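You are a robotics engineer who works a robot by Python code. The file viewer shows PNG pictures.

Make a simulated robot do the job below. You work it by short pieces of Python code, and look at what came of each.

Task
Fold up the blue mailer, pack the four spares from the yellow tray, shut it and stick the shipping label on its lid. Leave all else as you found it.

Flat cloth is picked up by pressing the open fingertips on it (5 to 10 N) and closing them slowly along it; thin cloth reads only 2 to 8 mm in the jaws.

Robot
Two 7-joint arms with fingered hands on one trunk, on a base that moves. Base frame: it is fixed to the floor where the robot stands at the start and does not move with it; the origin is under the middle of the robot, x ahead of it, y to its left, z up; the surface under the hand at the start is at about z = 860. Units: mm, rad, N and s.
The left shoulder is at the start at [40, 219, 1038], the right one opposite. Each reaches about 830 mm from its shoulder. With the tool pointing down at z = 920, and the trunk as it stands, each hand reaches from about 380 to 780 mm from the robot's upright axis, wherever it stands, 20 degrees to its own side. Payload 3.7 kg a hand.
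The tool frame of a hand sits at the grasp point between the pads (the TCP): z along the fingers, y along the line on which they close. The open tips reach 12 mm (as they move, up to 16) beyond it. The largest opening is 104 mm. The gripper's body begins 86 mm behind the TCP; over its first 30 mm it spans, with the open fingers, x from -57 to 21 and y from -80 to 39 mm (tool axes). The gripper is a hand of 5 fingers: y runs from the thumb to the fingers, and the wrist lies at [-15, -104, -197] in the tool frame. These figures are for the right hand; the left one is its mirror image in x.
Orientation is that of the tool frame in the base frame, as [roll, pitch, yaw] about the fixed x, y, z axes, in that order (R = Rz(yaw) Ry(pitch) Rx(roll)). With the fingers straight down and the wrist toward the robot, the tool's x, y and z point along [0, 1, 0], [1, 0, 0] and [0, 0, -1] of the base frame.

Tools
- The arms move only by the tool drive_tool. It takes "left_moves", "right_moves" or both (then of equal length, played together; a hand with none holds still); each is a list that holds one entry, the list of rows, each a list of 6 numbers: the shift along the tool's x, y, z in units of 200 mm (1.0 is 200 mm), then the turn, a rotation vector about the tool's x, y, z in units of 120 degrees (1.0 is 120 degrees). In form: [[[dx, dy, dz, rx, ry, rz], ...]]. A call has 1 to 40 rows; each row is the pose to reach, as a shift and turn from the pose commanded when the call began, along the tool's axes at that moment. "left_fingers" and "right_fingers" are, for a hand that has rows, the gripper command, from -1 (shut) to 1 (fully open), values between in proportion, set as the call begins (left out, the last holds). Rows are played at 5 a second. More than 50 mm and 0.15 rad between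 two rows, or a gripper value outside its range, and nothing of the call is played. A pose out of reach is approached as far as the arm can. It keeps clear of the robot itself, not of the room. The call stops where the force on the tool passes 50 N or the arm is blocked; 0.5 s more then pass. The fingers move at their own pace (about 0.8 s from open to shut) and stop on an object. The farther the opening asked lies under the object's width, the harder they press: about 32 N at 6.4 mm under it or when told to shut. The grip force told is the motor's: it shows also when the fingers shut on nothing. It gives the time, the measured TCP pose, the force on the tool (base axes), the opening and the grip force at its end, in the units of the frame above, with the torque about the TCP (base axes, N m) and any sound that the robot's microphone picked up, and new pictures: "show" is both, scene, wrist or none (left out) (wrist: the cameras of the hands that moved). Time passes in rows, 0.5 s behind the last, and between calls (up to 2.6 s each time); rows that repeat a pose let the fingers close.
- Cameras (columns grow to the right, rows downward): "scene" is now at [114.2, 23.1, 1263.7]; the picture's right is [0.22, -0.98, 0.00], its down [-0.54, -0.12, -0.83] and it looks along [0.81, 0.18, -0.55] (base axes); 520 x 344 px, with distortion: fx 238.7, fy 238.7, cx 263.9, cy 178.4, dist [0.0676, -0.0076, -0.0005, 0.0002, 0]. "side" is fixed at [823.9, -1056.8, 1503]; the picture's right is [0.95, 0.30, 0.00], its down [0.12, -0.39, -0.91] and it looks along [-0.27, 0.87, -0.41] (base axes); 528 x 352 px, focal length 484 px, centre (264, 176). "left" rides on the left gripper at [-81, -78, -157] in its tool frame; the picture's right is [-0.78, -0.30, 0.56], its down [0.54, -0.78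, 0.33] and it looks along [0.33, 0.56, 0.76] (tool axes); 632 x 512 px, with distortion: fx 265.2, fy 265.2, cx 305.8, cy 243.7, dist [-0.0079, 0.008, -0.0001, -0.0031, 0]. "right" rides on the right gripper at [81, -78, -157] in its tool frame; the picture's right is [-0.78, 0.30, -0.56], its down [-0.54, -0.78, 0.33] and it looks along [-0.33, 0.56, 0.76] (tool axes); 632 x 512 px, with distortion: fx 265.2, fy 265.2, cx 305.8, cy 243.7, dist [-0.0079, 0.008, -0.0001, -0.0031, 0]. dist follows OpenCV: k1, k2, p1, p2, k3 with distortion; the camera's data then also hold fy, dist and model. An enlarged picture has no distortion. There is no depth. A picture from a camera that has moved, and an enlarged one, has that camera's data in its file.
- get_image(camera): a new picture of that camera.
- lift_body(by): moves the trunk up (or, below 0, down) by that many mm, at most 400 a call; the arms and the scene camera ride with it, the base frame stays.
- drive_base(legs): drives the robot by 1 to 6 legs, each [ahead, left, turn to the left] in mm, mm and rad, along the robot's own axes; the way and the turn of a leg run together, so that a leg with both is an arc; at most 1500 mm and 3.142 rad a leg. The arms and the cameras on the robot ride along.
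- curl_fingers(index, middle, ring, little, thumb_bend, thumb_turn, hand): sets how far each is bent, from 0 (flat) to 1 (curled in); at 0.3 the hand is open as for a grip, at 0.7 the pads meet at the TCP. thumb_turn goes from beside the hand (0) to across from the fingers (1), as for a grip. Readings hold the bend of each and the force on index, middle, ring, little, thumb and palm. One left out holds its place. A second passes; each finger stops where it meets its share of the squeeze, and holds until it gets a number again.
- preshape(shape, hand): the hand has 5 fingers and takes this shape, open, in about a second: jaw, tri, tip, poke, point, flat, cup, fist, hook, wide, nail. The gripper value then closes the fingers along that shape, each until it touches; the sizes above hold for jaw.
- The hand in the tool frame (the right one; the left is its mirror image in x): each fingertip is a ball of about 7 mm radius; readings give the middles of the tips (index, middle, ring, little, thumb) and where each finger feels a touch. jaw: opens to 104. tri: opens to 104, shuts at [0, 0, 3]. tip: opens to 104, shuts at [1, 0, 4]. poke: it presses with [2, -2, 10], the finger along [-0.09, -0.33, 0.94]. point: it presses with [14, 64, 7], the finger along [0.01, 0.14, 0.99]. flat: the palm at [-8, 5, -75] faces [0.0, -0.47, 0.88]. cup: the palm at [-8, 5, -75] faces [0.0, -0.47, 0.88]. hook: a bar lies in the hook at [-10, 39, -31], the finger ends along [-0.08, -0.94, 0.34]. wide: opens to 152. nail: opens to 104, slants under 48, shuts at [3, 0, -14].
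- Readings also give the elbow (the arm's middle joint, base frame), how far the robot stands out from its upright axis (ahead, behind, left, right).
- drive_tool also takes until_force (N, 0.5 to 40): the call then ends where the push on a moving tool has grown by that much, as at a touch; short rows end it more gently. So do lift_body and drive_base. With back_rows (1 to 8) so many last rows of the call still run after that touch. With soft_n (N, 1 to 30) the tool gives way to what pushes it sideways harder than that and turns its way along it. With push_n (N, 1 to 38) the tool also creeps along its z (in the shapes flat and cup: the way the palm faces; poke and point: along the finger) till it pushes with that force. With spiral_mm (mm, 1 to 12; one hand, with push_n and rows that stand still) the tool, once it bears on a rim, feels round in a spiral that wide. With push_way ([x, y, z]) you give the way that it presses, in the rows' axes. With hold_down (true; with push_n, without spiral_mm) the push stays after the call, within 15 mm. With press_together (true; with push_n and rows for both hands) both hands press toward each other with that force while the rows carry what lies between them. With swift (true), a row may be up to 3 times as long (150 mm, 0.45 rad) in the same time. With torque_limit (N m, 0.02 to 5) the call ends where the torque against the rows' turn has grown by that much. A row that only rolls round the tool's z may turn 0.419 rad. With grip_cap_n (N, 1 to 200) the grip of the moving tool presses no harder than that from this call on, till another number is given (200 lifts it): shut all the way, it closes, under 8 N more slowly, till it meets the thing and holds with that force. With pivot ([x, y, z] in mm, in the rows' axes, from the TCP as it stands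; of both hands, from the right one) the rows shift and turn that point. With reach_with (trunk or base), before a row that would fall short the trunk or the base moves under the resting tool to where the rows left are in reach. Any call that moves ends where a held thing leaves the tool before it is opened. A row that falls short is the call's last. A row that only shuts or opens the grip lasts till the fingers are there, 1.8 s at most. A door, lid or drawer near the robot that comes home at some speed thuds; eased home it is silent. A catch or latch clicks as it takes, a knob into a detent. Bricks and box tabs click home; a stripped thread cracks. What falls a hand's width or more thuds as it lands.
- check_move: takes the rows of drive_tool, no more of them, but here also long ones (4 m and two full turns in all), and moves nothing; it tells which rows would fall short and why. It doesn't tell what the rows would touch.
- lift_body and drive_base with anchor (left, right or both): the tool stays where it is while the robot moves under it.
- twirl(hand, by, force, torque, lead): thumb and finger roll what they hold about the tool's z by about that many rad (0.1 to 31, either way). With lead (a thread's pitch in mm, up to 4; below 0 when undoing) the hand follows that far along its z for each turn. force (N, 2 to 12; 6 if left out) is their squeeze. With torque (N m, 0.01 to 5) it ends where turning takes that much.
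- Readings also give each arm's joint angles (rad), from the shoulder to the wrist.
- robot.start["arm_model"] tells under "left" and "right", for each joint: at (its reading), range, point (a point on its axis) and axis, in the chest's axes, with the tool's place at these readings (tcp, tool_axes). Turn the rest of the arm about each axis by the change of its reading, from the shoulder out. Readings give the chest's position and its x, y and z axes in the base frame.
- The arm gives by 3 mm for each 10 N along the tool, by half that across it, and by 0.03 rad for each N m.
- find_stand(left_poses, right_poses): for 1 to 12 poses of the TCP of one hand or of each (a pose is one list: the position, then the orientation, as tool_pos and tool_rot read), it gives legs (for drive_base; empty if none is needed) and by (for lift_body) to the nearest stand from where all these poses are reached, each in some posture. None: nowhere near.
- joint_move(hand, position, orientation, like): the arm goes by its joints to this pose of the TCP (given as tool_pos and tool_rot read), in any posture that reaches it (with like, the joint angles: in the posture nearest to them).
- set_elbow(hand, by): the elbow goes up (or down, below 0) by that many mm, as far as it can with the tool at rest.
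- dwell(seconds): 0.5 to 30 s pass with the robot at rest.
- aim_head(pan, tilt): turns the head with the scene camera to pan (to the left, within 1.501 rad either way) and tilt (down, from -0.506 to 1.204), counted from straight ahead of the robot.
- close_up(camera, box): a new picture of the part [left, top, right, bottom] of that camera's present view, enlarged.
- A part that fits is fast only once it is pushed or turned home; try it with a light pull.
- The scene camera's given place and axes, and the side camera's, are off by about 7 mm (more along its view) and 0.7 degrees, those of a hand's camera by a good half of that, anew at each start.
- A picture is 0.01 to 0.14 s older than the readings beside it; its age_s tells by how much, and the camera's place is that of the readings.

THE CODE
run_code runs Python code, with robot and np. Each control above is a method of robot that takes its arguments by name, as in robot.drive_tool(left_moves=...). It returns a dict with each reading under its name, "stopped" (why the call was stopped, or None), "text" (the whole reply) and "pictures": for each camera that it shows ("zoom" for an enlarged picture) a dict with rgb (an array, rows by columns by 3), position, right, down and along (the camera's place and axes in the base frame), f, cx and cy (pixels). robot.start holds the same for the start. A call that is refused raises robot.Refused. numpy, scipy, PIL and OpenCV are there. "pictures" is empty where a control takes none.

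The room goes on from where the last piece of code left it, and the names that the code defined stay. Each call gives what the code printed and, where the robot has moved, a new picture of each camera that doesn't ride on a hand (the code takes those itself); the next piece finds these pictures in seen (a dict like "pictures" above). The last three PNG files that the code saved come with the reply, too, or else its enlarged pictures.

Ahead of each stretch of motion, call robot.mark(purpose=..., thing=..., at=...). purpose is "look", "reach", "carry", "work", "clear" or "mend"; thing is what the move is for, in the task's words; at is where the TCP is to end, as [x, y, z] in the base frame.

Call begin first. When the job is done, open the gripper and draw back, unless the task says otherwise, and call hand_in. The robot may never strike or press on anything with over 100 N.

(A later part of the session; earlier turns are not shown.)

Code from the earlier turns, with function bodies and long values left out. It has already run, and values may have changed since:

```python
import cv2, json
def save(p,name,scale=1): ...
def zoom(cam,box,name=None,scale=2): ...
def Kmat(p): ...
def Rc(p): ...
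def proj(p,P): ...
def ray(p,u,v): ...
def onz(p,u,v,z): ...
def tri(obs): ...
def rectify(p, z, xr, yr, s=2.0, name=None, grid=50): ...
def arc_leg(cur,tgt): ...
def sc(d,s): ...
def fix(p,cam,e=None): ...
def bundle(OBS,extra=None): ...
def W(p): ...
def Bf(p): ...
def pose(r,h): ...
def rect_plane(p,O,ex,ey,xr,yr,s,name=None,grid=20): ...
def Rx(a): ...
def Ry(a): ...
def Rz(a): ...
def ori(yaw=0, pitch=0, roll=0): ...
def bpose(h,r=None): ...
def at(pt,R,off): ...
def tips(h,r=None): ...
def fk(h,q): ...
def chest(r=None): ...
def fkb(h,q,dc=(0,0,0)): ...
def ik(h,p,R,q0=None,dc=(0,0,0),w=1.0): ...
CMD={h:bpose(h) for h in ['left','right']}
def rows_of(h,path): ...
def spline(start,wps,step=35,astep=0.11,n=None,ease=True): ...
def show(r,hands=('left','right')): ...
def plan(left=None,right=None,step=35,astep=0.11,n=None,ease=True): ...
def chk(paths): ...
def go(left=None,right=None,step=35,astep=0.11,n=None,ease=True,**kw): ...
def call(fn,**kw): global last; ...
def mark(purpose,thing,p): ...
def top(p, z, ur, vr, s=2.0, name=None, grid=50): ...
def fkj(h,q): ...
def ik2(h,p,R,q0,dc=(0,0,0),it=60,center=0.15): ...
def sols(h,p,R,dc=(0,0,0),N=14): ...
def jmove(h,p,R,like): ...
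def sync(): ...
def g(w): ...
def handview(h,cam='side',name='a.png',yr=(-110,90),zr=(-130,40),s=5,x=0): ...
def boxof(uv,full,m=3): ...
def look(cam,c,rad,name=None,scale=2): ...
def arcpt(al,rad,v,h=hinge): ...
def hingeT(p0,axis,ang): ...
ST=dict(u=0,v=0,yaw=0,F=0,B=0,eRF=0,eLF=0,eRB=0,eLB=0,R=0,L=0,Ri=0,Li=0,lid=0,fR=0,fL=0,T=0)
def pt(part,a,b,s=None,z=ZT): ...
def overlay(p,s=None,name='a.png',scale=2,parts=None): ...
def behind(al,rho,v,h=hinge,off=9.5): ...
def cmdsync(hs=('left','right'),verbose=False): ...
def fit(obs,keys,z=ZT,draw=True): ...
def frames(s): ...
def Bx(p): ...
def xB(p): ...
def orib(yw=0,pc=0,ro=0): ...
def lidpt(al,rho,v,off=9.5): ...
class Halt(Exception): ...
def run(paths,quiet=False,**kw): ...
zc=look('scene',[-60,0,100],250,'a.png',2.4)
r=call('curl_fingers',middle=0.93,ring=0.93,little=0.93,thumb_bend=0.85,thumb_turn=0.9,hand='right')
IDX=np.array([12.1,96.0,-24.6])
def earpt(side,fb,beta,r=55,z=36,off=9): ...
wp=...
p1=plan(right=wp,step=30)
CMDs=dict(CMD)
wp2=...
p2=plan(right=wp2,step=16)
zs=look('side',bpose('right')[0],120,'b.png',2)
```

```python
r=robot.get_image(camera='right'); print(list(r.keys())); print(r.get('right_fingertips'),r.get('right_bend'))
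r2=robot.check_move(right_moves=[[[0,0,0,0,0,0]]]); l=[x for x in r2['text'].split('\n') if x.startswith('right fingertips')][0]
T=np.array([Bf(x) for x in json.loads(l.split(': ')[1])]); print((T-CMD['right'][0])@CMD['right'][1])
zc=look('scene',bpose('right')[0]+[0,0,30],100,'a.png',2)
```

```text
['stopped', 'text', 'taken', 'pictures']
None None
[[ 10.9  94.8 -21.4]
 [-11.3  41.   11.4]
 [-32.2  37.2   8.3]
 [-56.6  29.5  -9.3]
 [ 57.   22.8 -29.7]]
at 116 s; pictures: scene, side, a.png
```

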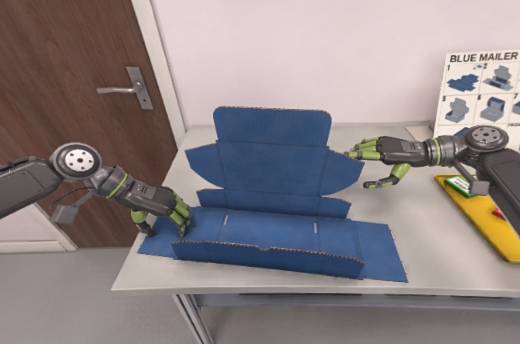

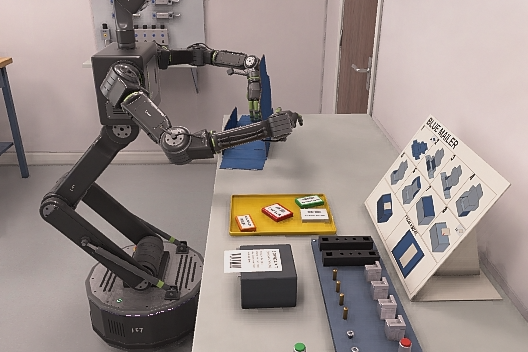

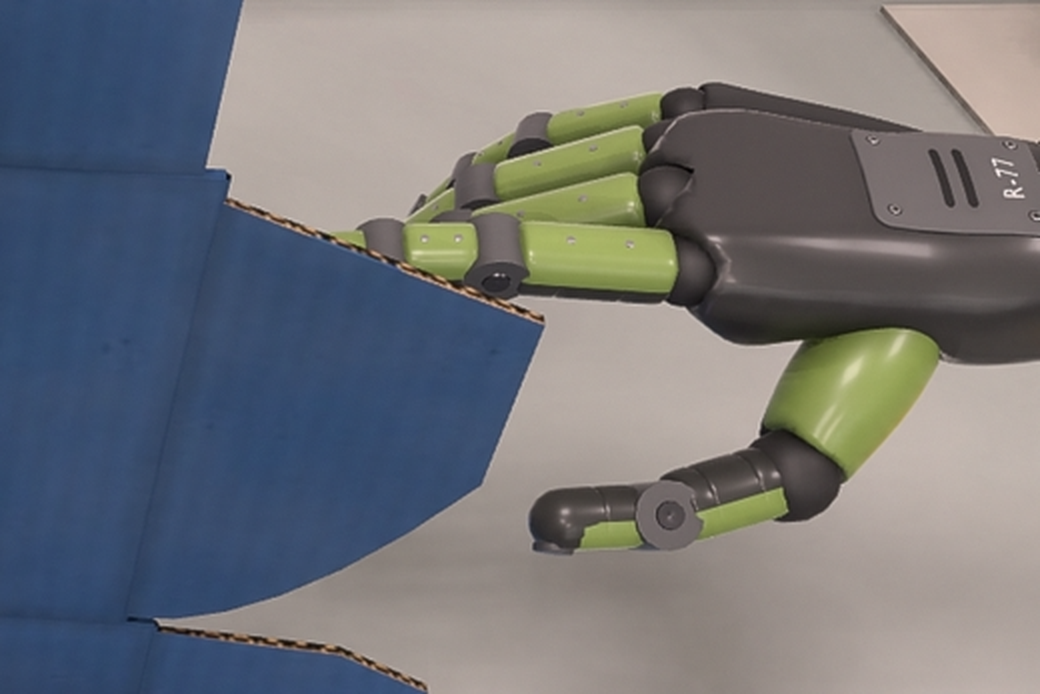

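```python
r=go(right=[at(Bx([104,-200,130]),orib(88,26,-6),IDX),at(Bx([99,-196,76]),orib(89,12,0),IDX)],step=18)
print(r['right_fingertips'],r['right_bend'])
handview('right','scene','a.png',yr=(-110,120))
```

```text
t 118.0 stopped: None
right tcp [ -29.8 -295.5   30. ] F [ 0.1 -0.4  0.1] w 64.2 ff [0.1, 0.0, 0.0, 0.1, 0.0, 0.0] idx [ -28.8 -205.7   73.6] thb [ -46.5 -277.9   45.3]
  > left_still pressing with: 24
  > left_touch: [[-9.4, 32.9, 11.7], [9.0, 31.7, 12.5], -, -, [-4.5, -35.9, 12.3]]
  > right joints allow a turn about the tool's z of: [4.189, -1.571]
[[10.7, 96.2, -24.2], [-9.6, -17.6, -36.0], [-24.0, -20.0, -38.8], [-40.4, -19.3, -44.5], [18.9, 18.0, -11.8]] [0.0, 0.89, 0.88, 0.88, 0.91, 0.87]
at 118 s; pictures: scene, side, a.png
```

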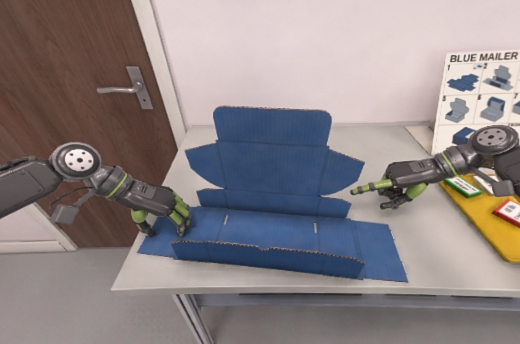

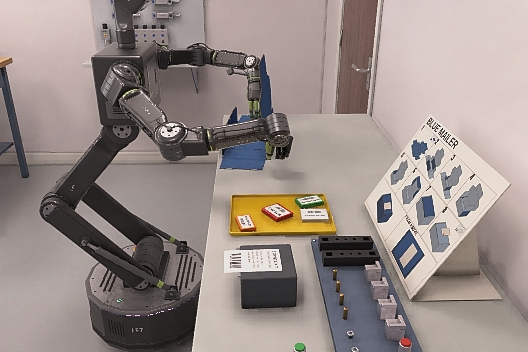

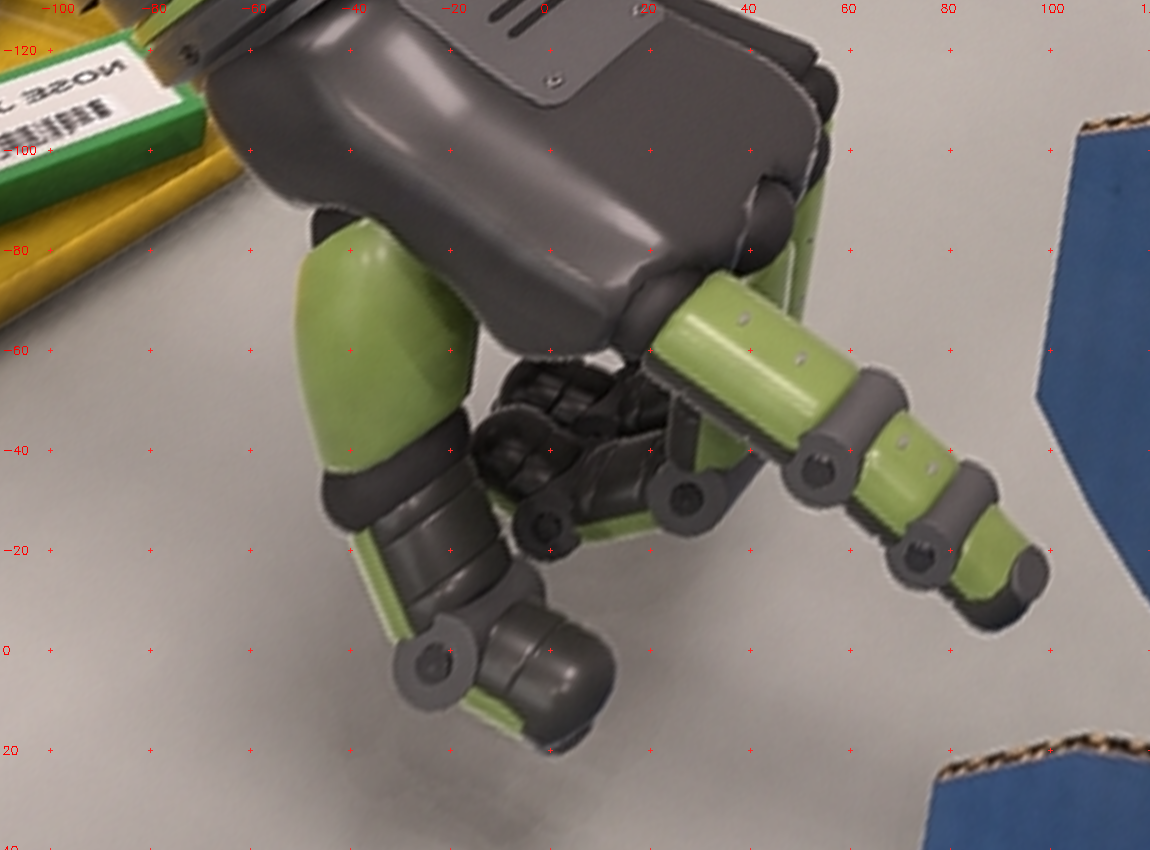

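```python
IDX=np.array([10.7,96.2,-24.2])
wp=[at(earpt('R','B',-10,62,48),orib(90,5),IDX)]+[at(earpt('R','B',b,r_,42),orib(yw,3),IDX) for b,r_,yw in [(-2,54,90),(25,54,88),(50,55,85),(75,55,80),(100,55,74),(120,55,68),(141,55,64)]]
pth=plan(right=wp,step=18); chk(pth)
mark('work','right back ear of the blue mailer',pth['right'][-1][0])
r=run(pth); print(r['right_fingertips'][0])
zc=look('scene',Bx([20,-110,40]),110,'a.png',2)
```

```text
every row is in reach
right fingertips at the last pose, as now bent (base frame): [[304.0, 513.0, 897.0], [299.0, 398.0, 904.0], [312.0, 392.0, 906.0], [328.0, 389.0, 912.0], [279.0, 440.0, 882.0]]
t 120.9 stopped: None
right tcp [-121.6 -170.1    9.9] F [ 0.  -8.9  2.3] w 70.9 ff [2.5, 3.0, 0.0, 0.1, 6.7, 0.1] idx [-82.  -82.   43.4] thb [-126.3 -151.9   22.2]
  > left_still pressing with: 24
  > left_touch: [[-5.9, 34.1, 11.6], [10.0, 29.1, 10.6], -, -, [-3.9, -37.7, 12.2]]
  > right_touch: [[19.4, 58.1, -59.6], [-3.2, -4.9, -27.6], -, -, [5.8, -15.5, -49.7]]
  > right joints allow a turn about the tool's z of: [2.618, -3.142]
[14.7, 97.3, -27.9]
at 121 s; pictures: scene, side, a.png
```

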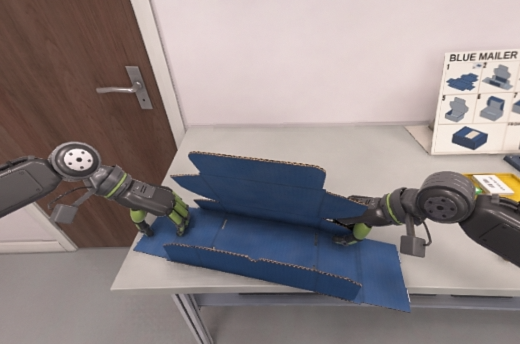

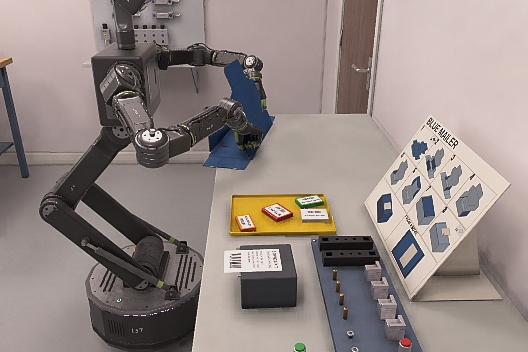

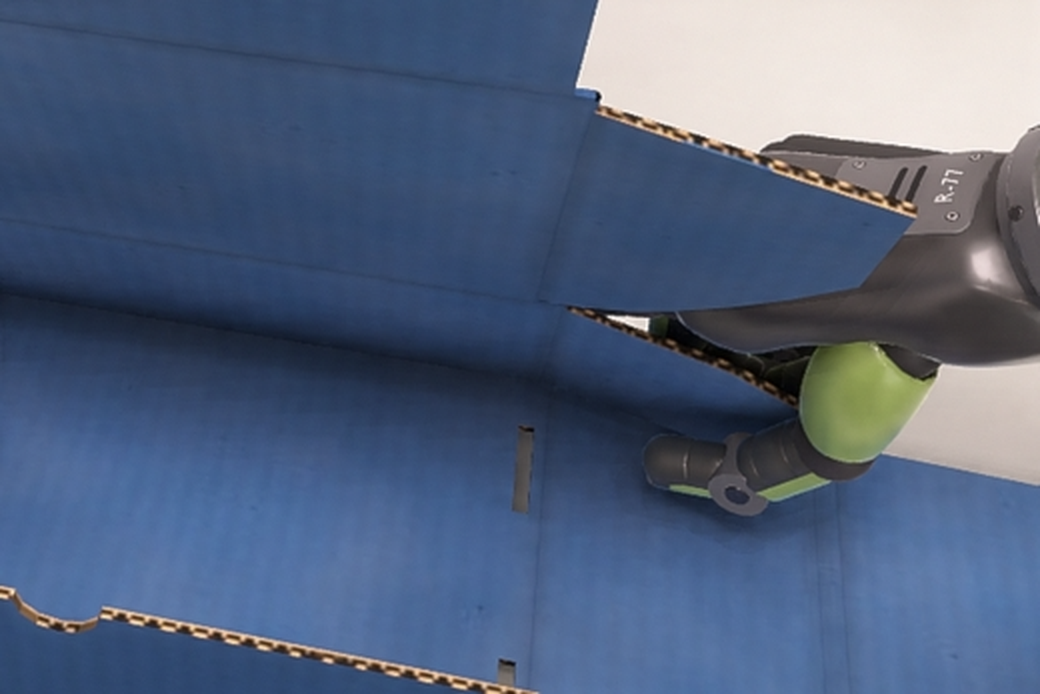

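```python
zc=look('scene',[-100,0,80],260,'a.png',2.4)
zs=look('side',[-100,-80,100],170,'b.png',2.4)
zr=look('right',tips('right')[0],90,'c.png',1.5)
```

```text
at 121 s; pictures: a.png, b.png, c.png
```

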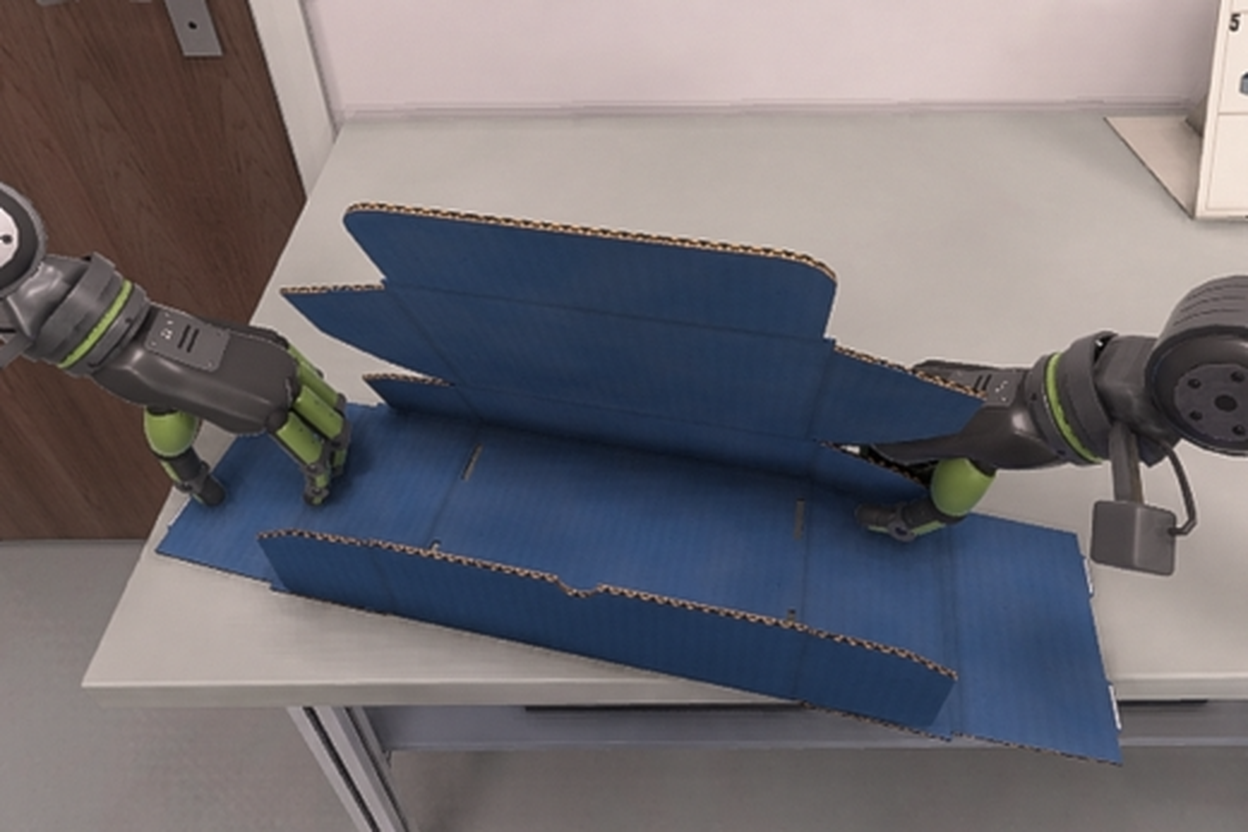

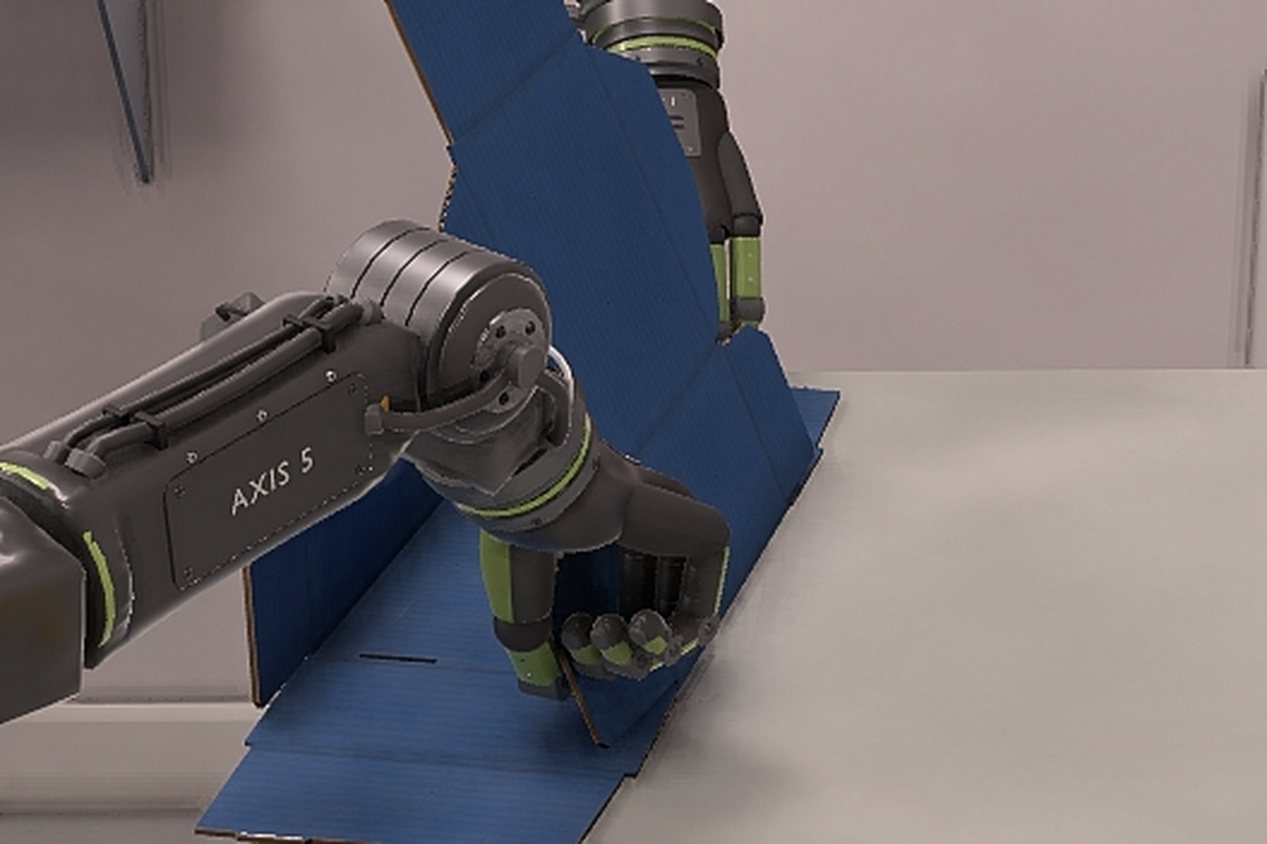

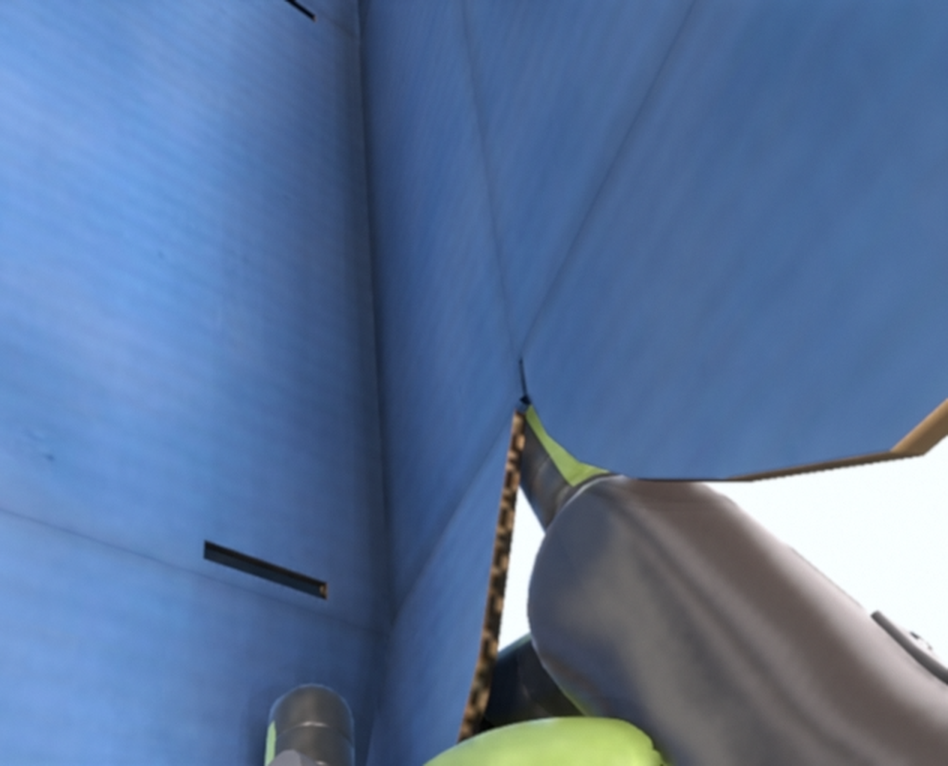

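```python
ST.update(B=110,lid=5,yaw=-14,u=-135,eRB=10)
fit([(zc,2.4,dict(sRB=(800,519),sLB=(473,461),RiB=(1076,535),RiF=(1121,764),LiF=(156,551),eLB1=(363,378),fR2=(984,396),lidR=(833,341),lidL=(385,279),fL2=(281,291),nL=(557,579),nR=(603,587),eRF1=(955,675),eLF1=(259,537))),
     (zs,2.4,dict(sRF=(398,658),eRB0=(603,745),fL2=(644,66),eLB1=(758,328),LiB=(839,391),RiF=(196,830),eRF0=(256,703)))],['u','v','yaw','B','lid','F','fR','eRB','eLB'])
print([xB(t) for t in tips('right')])
p,R=CMD['right']
d=Rz(ST['yaw'])@np.array([0.05,-1,0])
mark('mend','right back ear of the blue mailer',p+d*110)
r=go(right=[(p+d*30+[3,0,1],R),(p+d*70+[14,0,3],R),(p+d*118+[30,0,6],ori(68,3))],step=18)
zc=look('scene',[-100,0,80],260,'a.png',2.4)
zs=look('side',[-100,-80,100],170,'b.png',2.4)
```

```text
{'u': -133.1, 'v': 8.6, 'yaw': -13.2, 'B': 115.0, 'lid': -2.6, 'F': 90.8, 'fR': -0.5, 'eRB': 12.3, 'eLB': -1.3} rms mm 1.88 max 6.3
[array([ 70.5, -76.5,  43.4]), array([  55.1, -188.8,   55. ]), array([  68.5, -197.9,   59. ]), array([  82.8, -203.7,   64.8]), array([  43.3, -154.7,   22.2])]
t 122.2 stopped: stopped in row 4 (right hand): the held thing left the tool; the commanded pose is now the measured one
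right tcp [-124.  -200.1   11.9] F [ 1.3 -0.3  0.8] w 61.0 ff [1.2, 0.1, 0.0, 0.0, 0.1, 0.0] idx [ -81.6 -115.3   41.3] thb [-125.8 -175.4   30.6]
  > left_still pressing with: 24
  > left_touch: [[-8.6, 33.2, 12.4], [10.3, 31.6, 12.7], -, -, [-6.6, -36.4, 11.5]]
  > right_touch: [[19.5, 54.2, -59.8], -, -, -, -]
  > right joints allow a turn about the tool's z of: [2.793, -2.967]
  > stopped in row 4 (right hand): the held thing left the tool; the commanded pose is now the measured one
Traceback (most recent call last):
  File "code71", line 9, in <module>
    r=go(right=[(p+d*30+[3,0,1],R),(p+d*70+[14,0,3],R),(p+d*118+[30,0,6],ori(68,3))],step=18)
  File "code14", line 76, in go
    def go(left=None,right=None,step=35,astep=0.11,n=None,ease=True,**kw): return run(plan(left,right,step,astep,n,ease),**kw)
                                                                                  ~~~^^^^^^^^^^^^^^^^^^^^^^^^^^^^^^^^^^^^^^^^^
  File "code60", line 12, in run
    raise Halt(r['stopped'])
Halt: stopped in row 4 (right hand): the held thing left the tool; the commanded pose is now the measured one
at 122 s; pictures: scene, side
```

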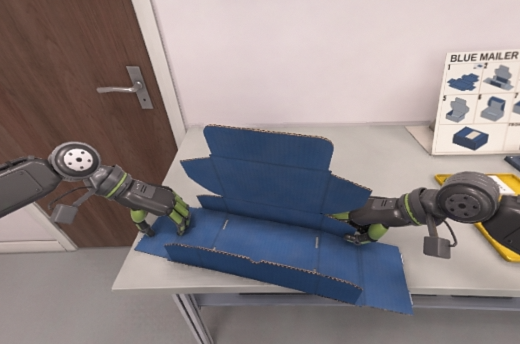

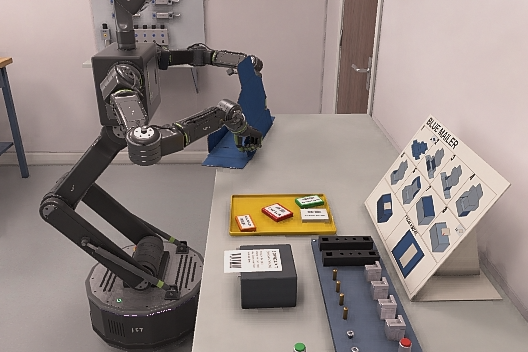

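```python
r=go(right=[(p+d*70+[14,0,3],R),(p+d*118+[30,0,6],ori(68,3))],step=22)
zc=look('scene',[-100,0,80],260,'a.png',2.4)
zs=look('side',[-100,-80,100],170,'b.png',2.4)
```

```text
t 125.1 stopped: None
right tcp [-115.1 -282.4   19. ] F [0.9 0.  0. ] w 60.9 ff [0.1, 0.1, 0.0, 0.0, 0.0, 0.1] idx [ -90.8 -191.1   48.1] thb [-121.6 -258.6   37.8]
  > left_still pressing with: 24
  > left_touch: [[-8.6, 34.4, 12.0], [10.6, 31.3, 11.7], -, -, [-4.8, -37.0, 12.0]]
  > right joints allow a turn about the tool's z of: [3.142, -2.618]
at 125 s; pictures: scene, side, a.png, b.png
```

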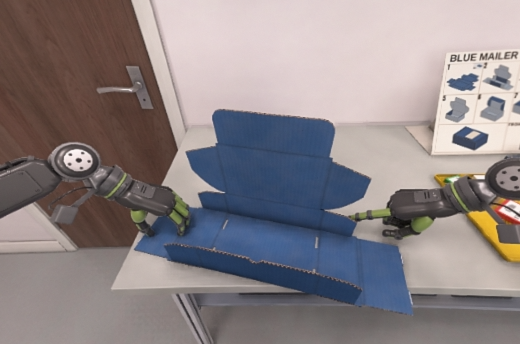

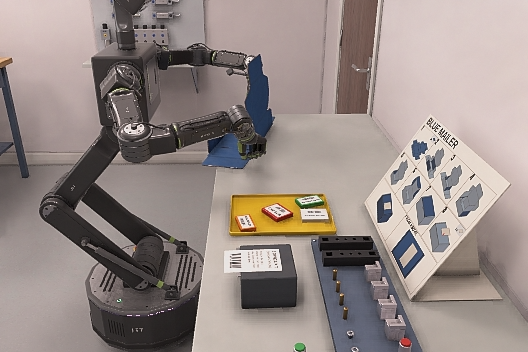

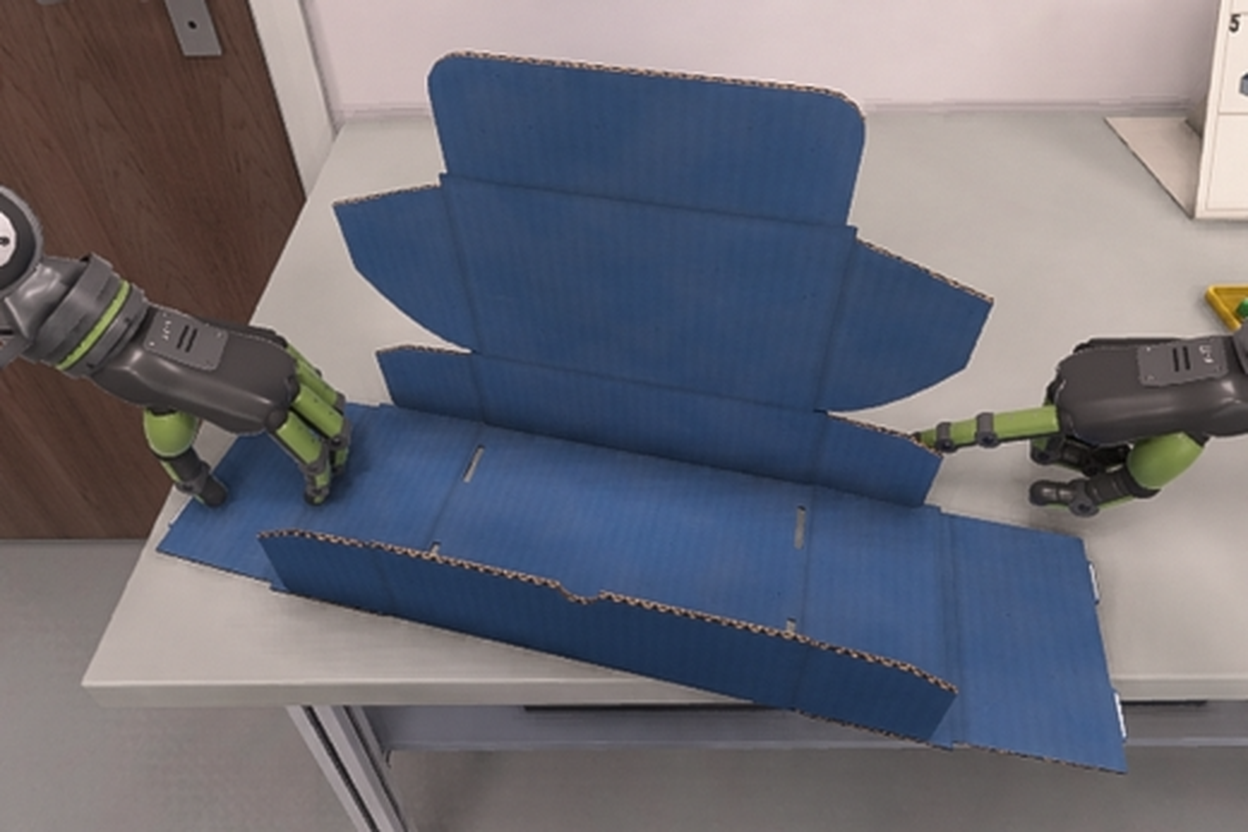

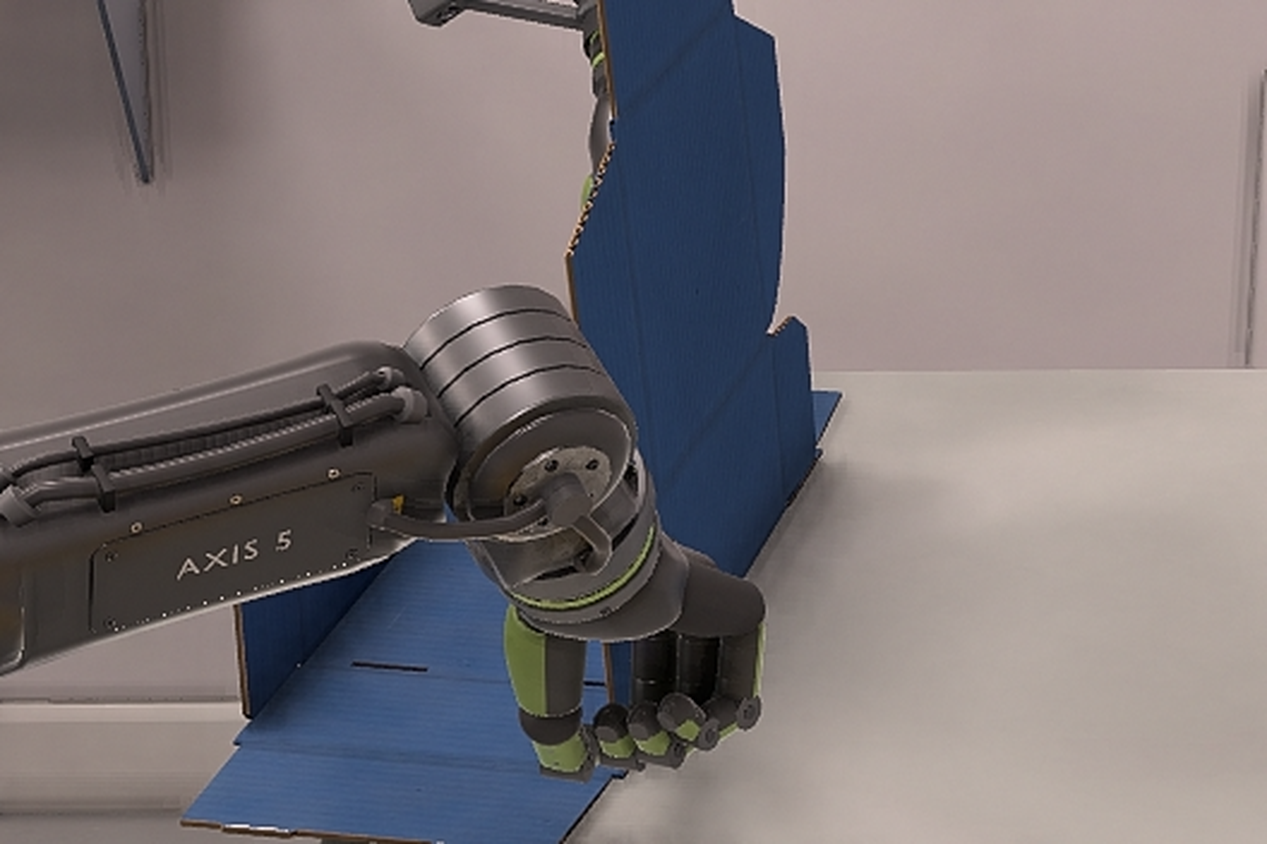

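```python
ST.update(B=96,lid=3,eRB=3)
fit([(zc,2.4,dict(sRB=(800,527),sLB=(474,464),RiB=(1083,540),RiF=(1126,770),LiF=(157,550),eLB1=(377,352),fR2=(992,300),lidR=(856,227),lidL=(440,174),fL2=(334,204),nL=(557,585),nR=(601,593),eRF1=(956,689),eLF1=(259,536),eRB1=(941,456))),
     (zs,2.4,dict(sRF=(390,666),fL2=(774,38),eLB1=(791,318),LiB=(842,392),RiF=(182,822),eRF0=(247,714)))],['u','v','yaw','B','lid','F','fR','eRB'])
RH=orib(-12,0)
pth=plan(left=[(Bx([-14,238,34]),orib(-74,0)),(Bx([-16,150,42]),orib(-60,0)),(Bx([-12,80,42]),orib(-35,0)),(Bx([-4,42,34]),orib(-15,0)),(Bx([12,35,21]),RH)],step=30,astep=.12); chk(pth)
mark('reach','hold the blue mailer down',Bx([12,35,16]))
r=run(pth)
zc=look('scene',[-100,0,80],260,'a.png',2.4)
zl=look('left',Bx([70,20,50]),80,'b.png',1.5)
zs=look('side',[-100,-80,100],170,'c.png',2.4)
```

```text
{'u': -134.8, 'v': 7.2, 'yaw': -13.8, 'B': 97.2, 'lid': -2.5, 'F': 89.2, 'fR': 2.2, 'eRB': 1.0} rms mm 1.39 max 6.4
every row is in reach
left fingertips at the last pose, as now bent (base frame): [[264.0, 605.0, 874.0], [266.0, 621.0, 874.0], [269.0, 638.0, 878.0], [272.0, 653.0, 890.0], [200.0, 617.0, 876.0]]
t 128.9 stopped: None
left tcp [-113.7   38.9   19.7] F [ 0.1 -0.7 -0.6] w 50.3 ff [0.1, 0.0, 0.1, 0.0, 0.1, 0.0] idx [-87.5  19.9  15.2] thb [-143.    54.1   17.9]
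  > left joints allow a turn about the tool's z of: [3.665, -2.094]
at 129 s; pictures: scene, side, a.png, b.png, c.png
```

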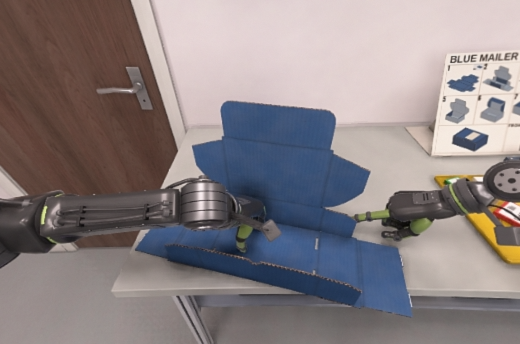

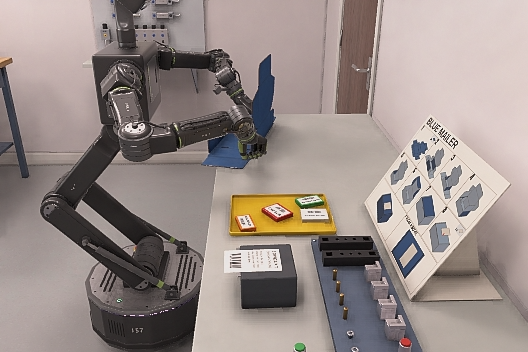

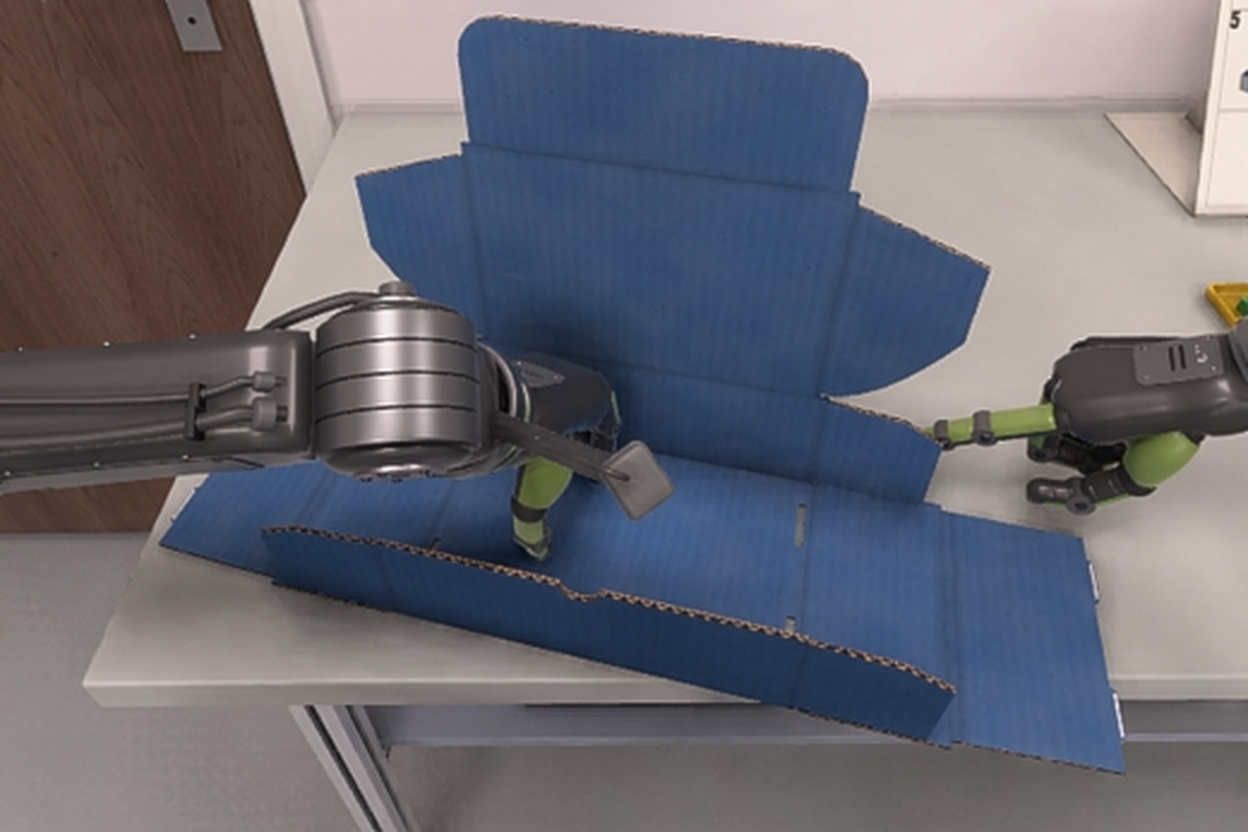

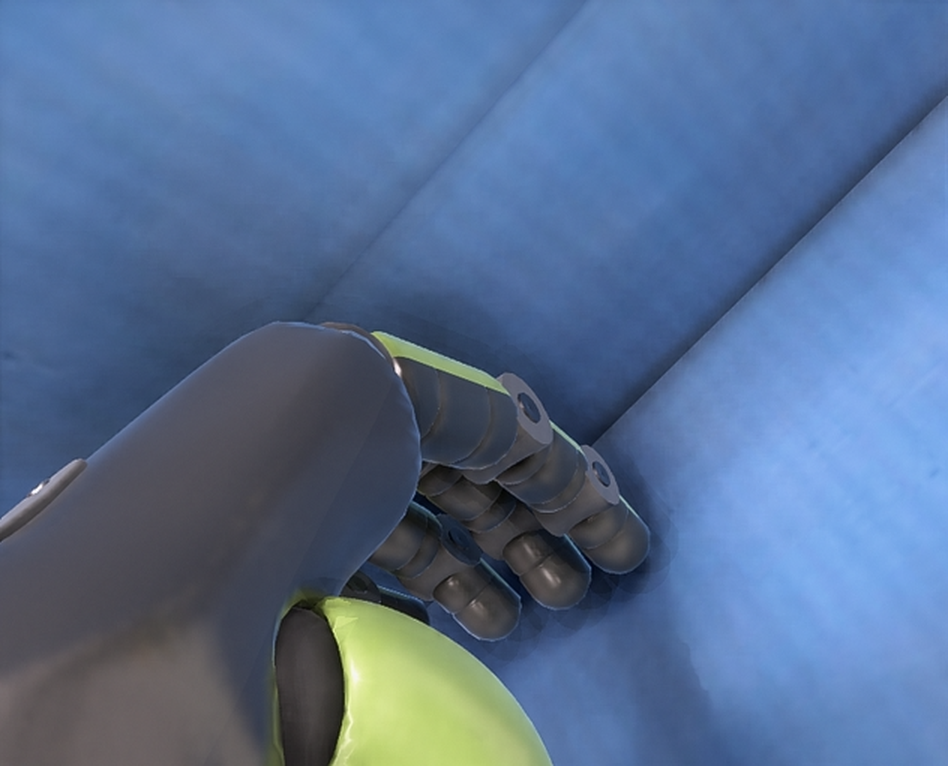

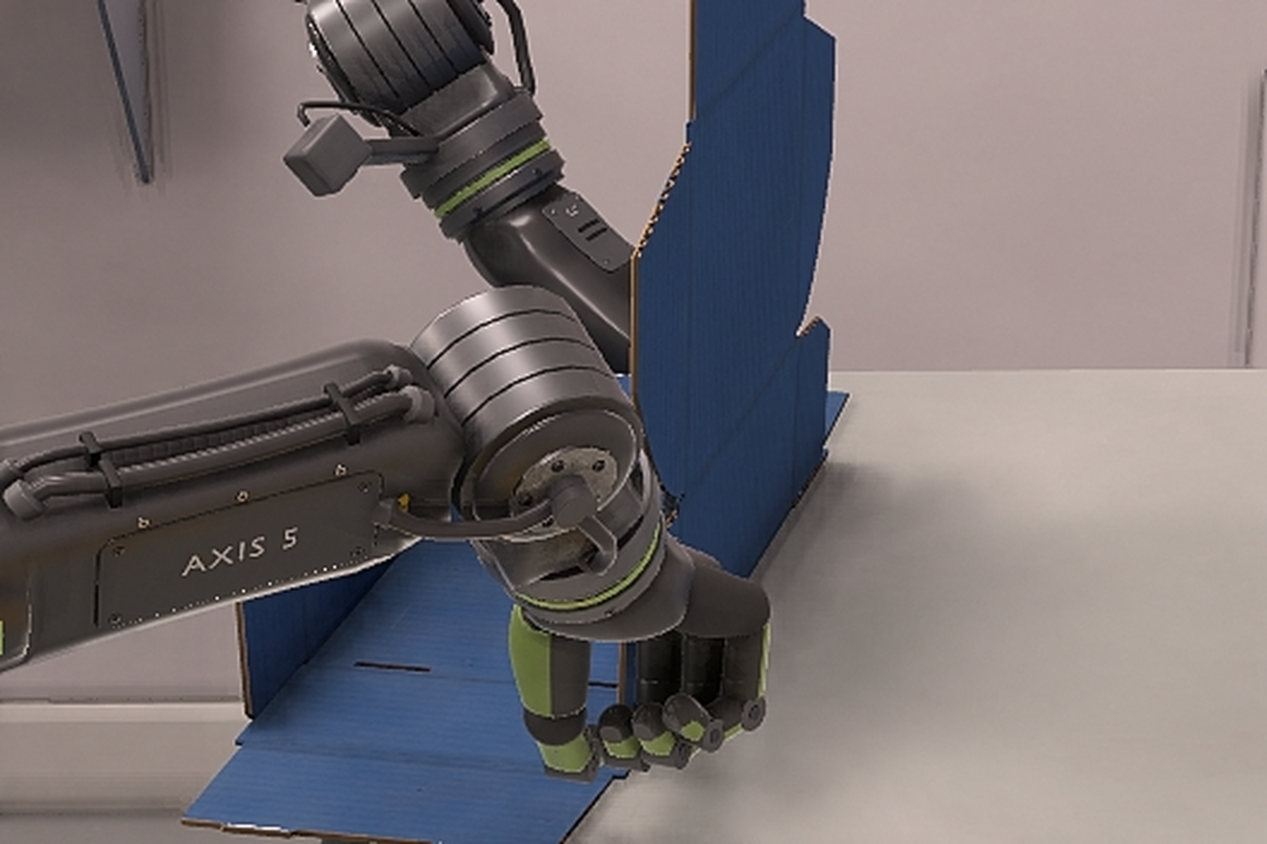

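```python
ST.update(B=90,lid=1,eRB=1)
fit([(zc,2.4,dict(sRB=(801,525),RiB=(1082,538),RiF=(1124,771),LiF=(160,543),fR2=(990,268),lidR=(860,193),lidL=(462,143),fL2=(357,177),nL=(558,582),nR=(602,591),eRF1=(955,689),eLF1=(262,532),eRB1=(940,447))),
     (zs,2.4,dict(sRF=(392,666),fL2=(834,37),eLB1=(817,318),LiB=(849,392),RiF=(184,822),eRF0=(247,714)))],['u','v','yaw','B','lid','F','fR','eRB'])
p,R=CMD['left']
mark('work','hold the blue mailer down',Bx([12,35,16]))
r=run({'left':[(p-[0,0,4],R)]+[(p-[0,0,9],R)]*3},push_n=26,hold_down=True)
wp=[at(earpt('R','B',-12,68,38),orib(96,-6),IDX)]+[at(earpt('R','B',b,r_,z),orib(yw,pc),IDX) for b,r_,z,yw,pc in [(-4,60,22,104,-13),(20,60,20,103,-14),(45,60,20,97,-14)]]
pth=plan(right=wp,step=15); chk(pth)
```

```text
{'u': -132.9, 'v': 6.5, 'yaw': -14.1, 'B': 94.2, 'lid': -9.2, 'F': 89.1, 'fR': 1.5, 'eRB': -0.8} rms mm 1.15 max 5.7
t 130.2 stopped: None
left tcp [-111.    37.    15.8] F [-1.7  3.7 26.3] w 50.1 ff [9.6, 5.3, 0.0, 0.0, 11.3, 0.1] idx [-86.9  18.5  12.7] thb [-140.8   52.7   12.6]
  > left_mean force: [-1.36, 2.0, 26.27]
  > left_still pressing with: 26
  > left_touch: [[-9.3, 30.4, 11.0], [7.7, 30.0, 11.9], -, -, [-2.5, -37.9, 11.4]]
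  > right_mean force: [0.26, 0.01, 0.23]
  > left joints allow a turn about the tool's z of: [3.665, -2.094]
every row is in reach
right fingertips at the last pose, as now bent (base frame): [[280.0, 419.0, 878.0], [324.0, 326.0, 926.0], [338.0, 327.0, 931.0], [348.0, 332.0, 935.0], [294.0, 346.0, 891.0]]
at 130 s; pictures: scene, side
```

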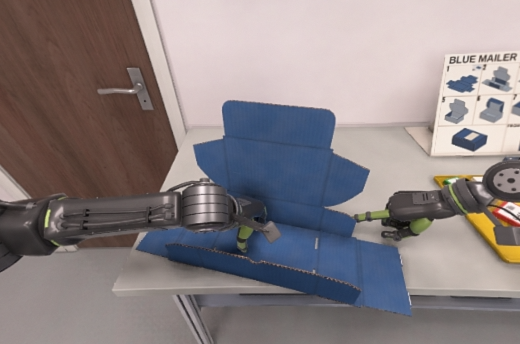

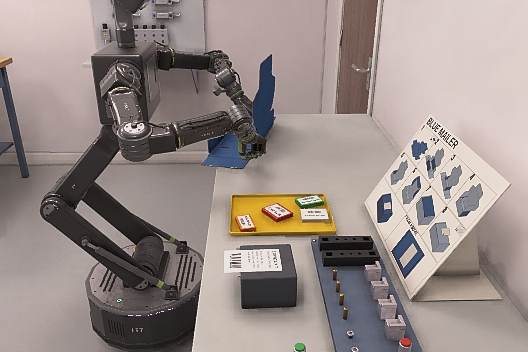

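```python
mark('mend','right back ear of the blue mailer',pth['right'][-1][0])
r=run(pth); print(r['right_fingertips'][0])
zc=look('scene',Bx([20,-110,40]),130,'a.png',2)
```

```text
t 132.8 stopped: None
right tcp [-134.4 -260.    19.9] F [ 0.6 -0.2  0.2] w 55.5 ff [0.6, 0.0, 0.0, 0.0, 0.0, 0.0] idx [-131.4 -167.1   16.4] thb [-146.  -234.    32.1]
  > left_still pressing with: 26
  > left_touch: [[-10.3, 35.8, 11.7], [8.0, 31.2, 12.2], -, -, [-2.5, -37.1, 11.8]]
  > right_touch: [[13.3, 99.5, -17.1], -, -, -, -]
  > right joints allow a turn about the tool's z of: [1.92, -2.618]
[8.9, 90.6, -19.0]
at 133 s; pictures: scene, side, a.png
```

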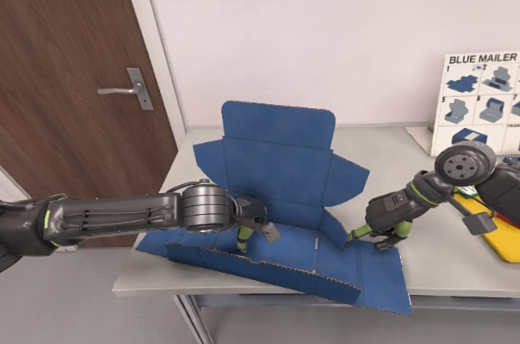

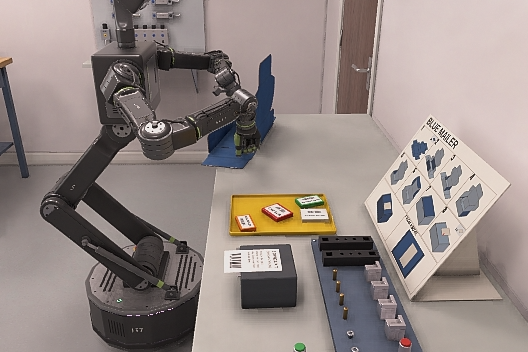

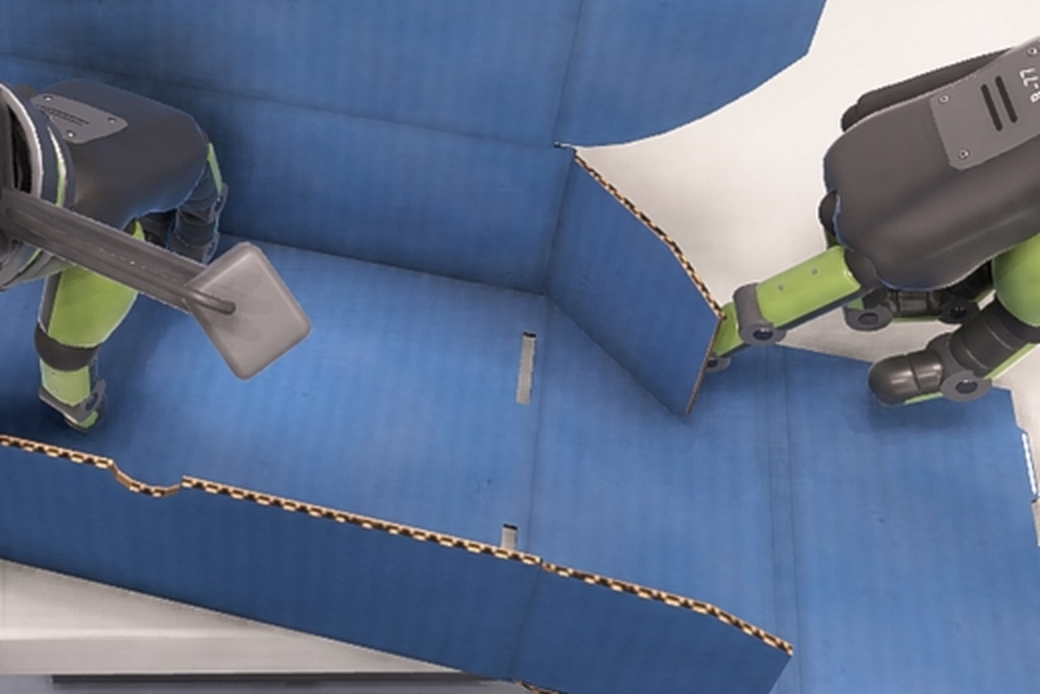

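```python
IDX2=np.array([9.5,91.5,-20])
wp=[at(earpt('R','B',b,r_,z),orib(yw,pc),IDX2) for b,r_,z,yw,pc in [(60,58,19,93,-13),(80,57,20,86,-12),(100,57,21,78,-11),(120,57,22,70,-10),(137,57,22,65,-10)]]
pth=plan(right=wp,step=17); chk(pth)
mark('work','right back ear of the blue mailer',pth['right'][-1][0])
r=run(pth); print(r['right_fingertips'][0])
zc=look('scene',Bx([20,-110,40]),130,'a.png',2)
```

```text
every row is in reach
right fingertips at the last pose, as now bent (base frame): [[256.0, 513.0, 887.0], [250.0, 404.0, 924.0], [262.0, 397.0, 929.0], [273.0, 395.0, 934.0], [236.0, 439.0, 891.0]]
t 135.8 stopped: None
right tcp [-174.2 -154.7   19.1] F [-2.1 -1.3  0.4] w 62.5 ff [2.2, 0.0, 0.0, 0.0, 0.0, 0.0] idx [-121.5  -67.    29.9] thb [-170.9 -127.2   33.2]
  > left_still pressing with: 26
  > left_touch: [[-10.1, 33.0, 11.8], [7.4, 33.7, 11.3], -, -, [-5.2, -36.4, 11.3]]
  > right_touch: [[11.7, 106.0, -28.5], -, -, -, -]
  > right joints allow a turn about the tool's z of: [2.443, -3.316]
[14.5, 98.0, -27.4]
at 136 s; pictures: scene, side, a.png
```

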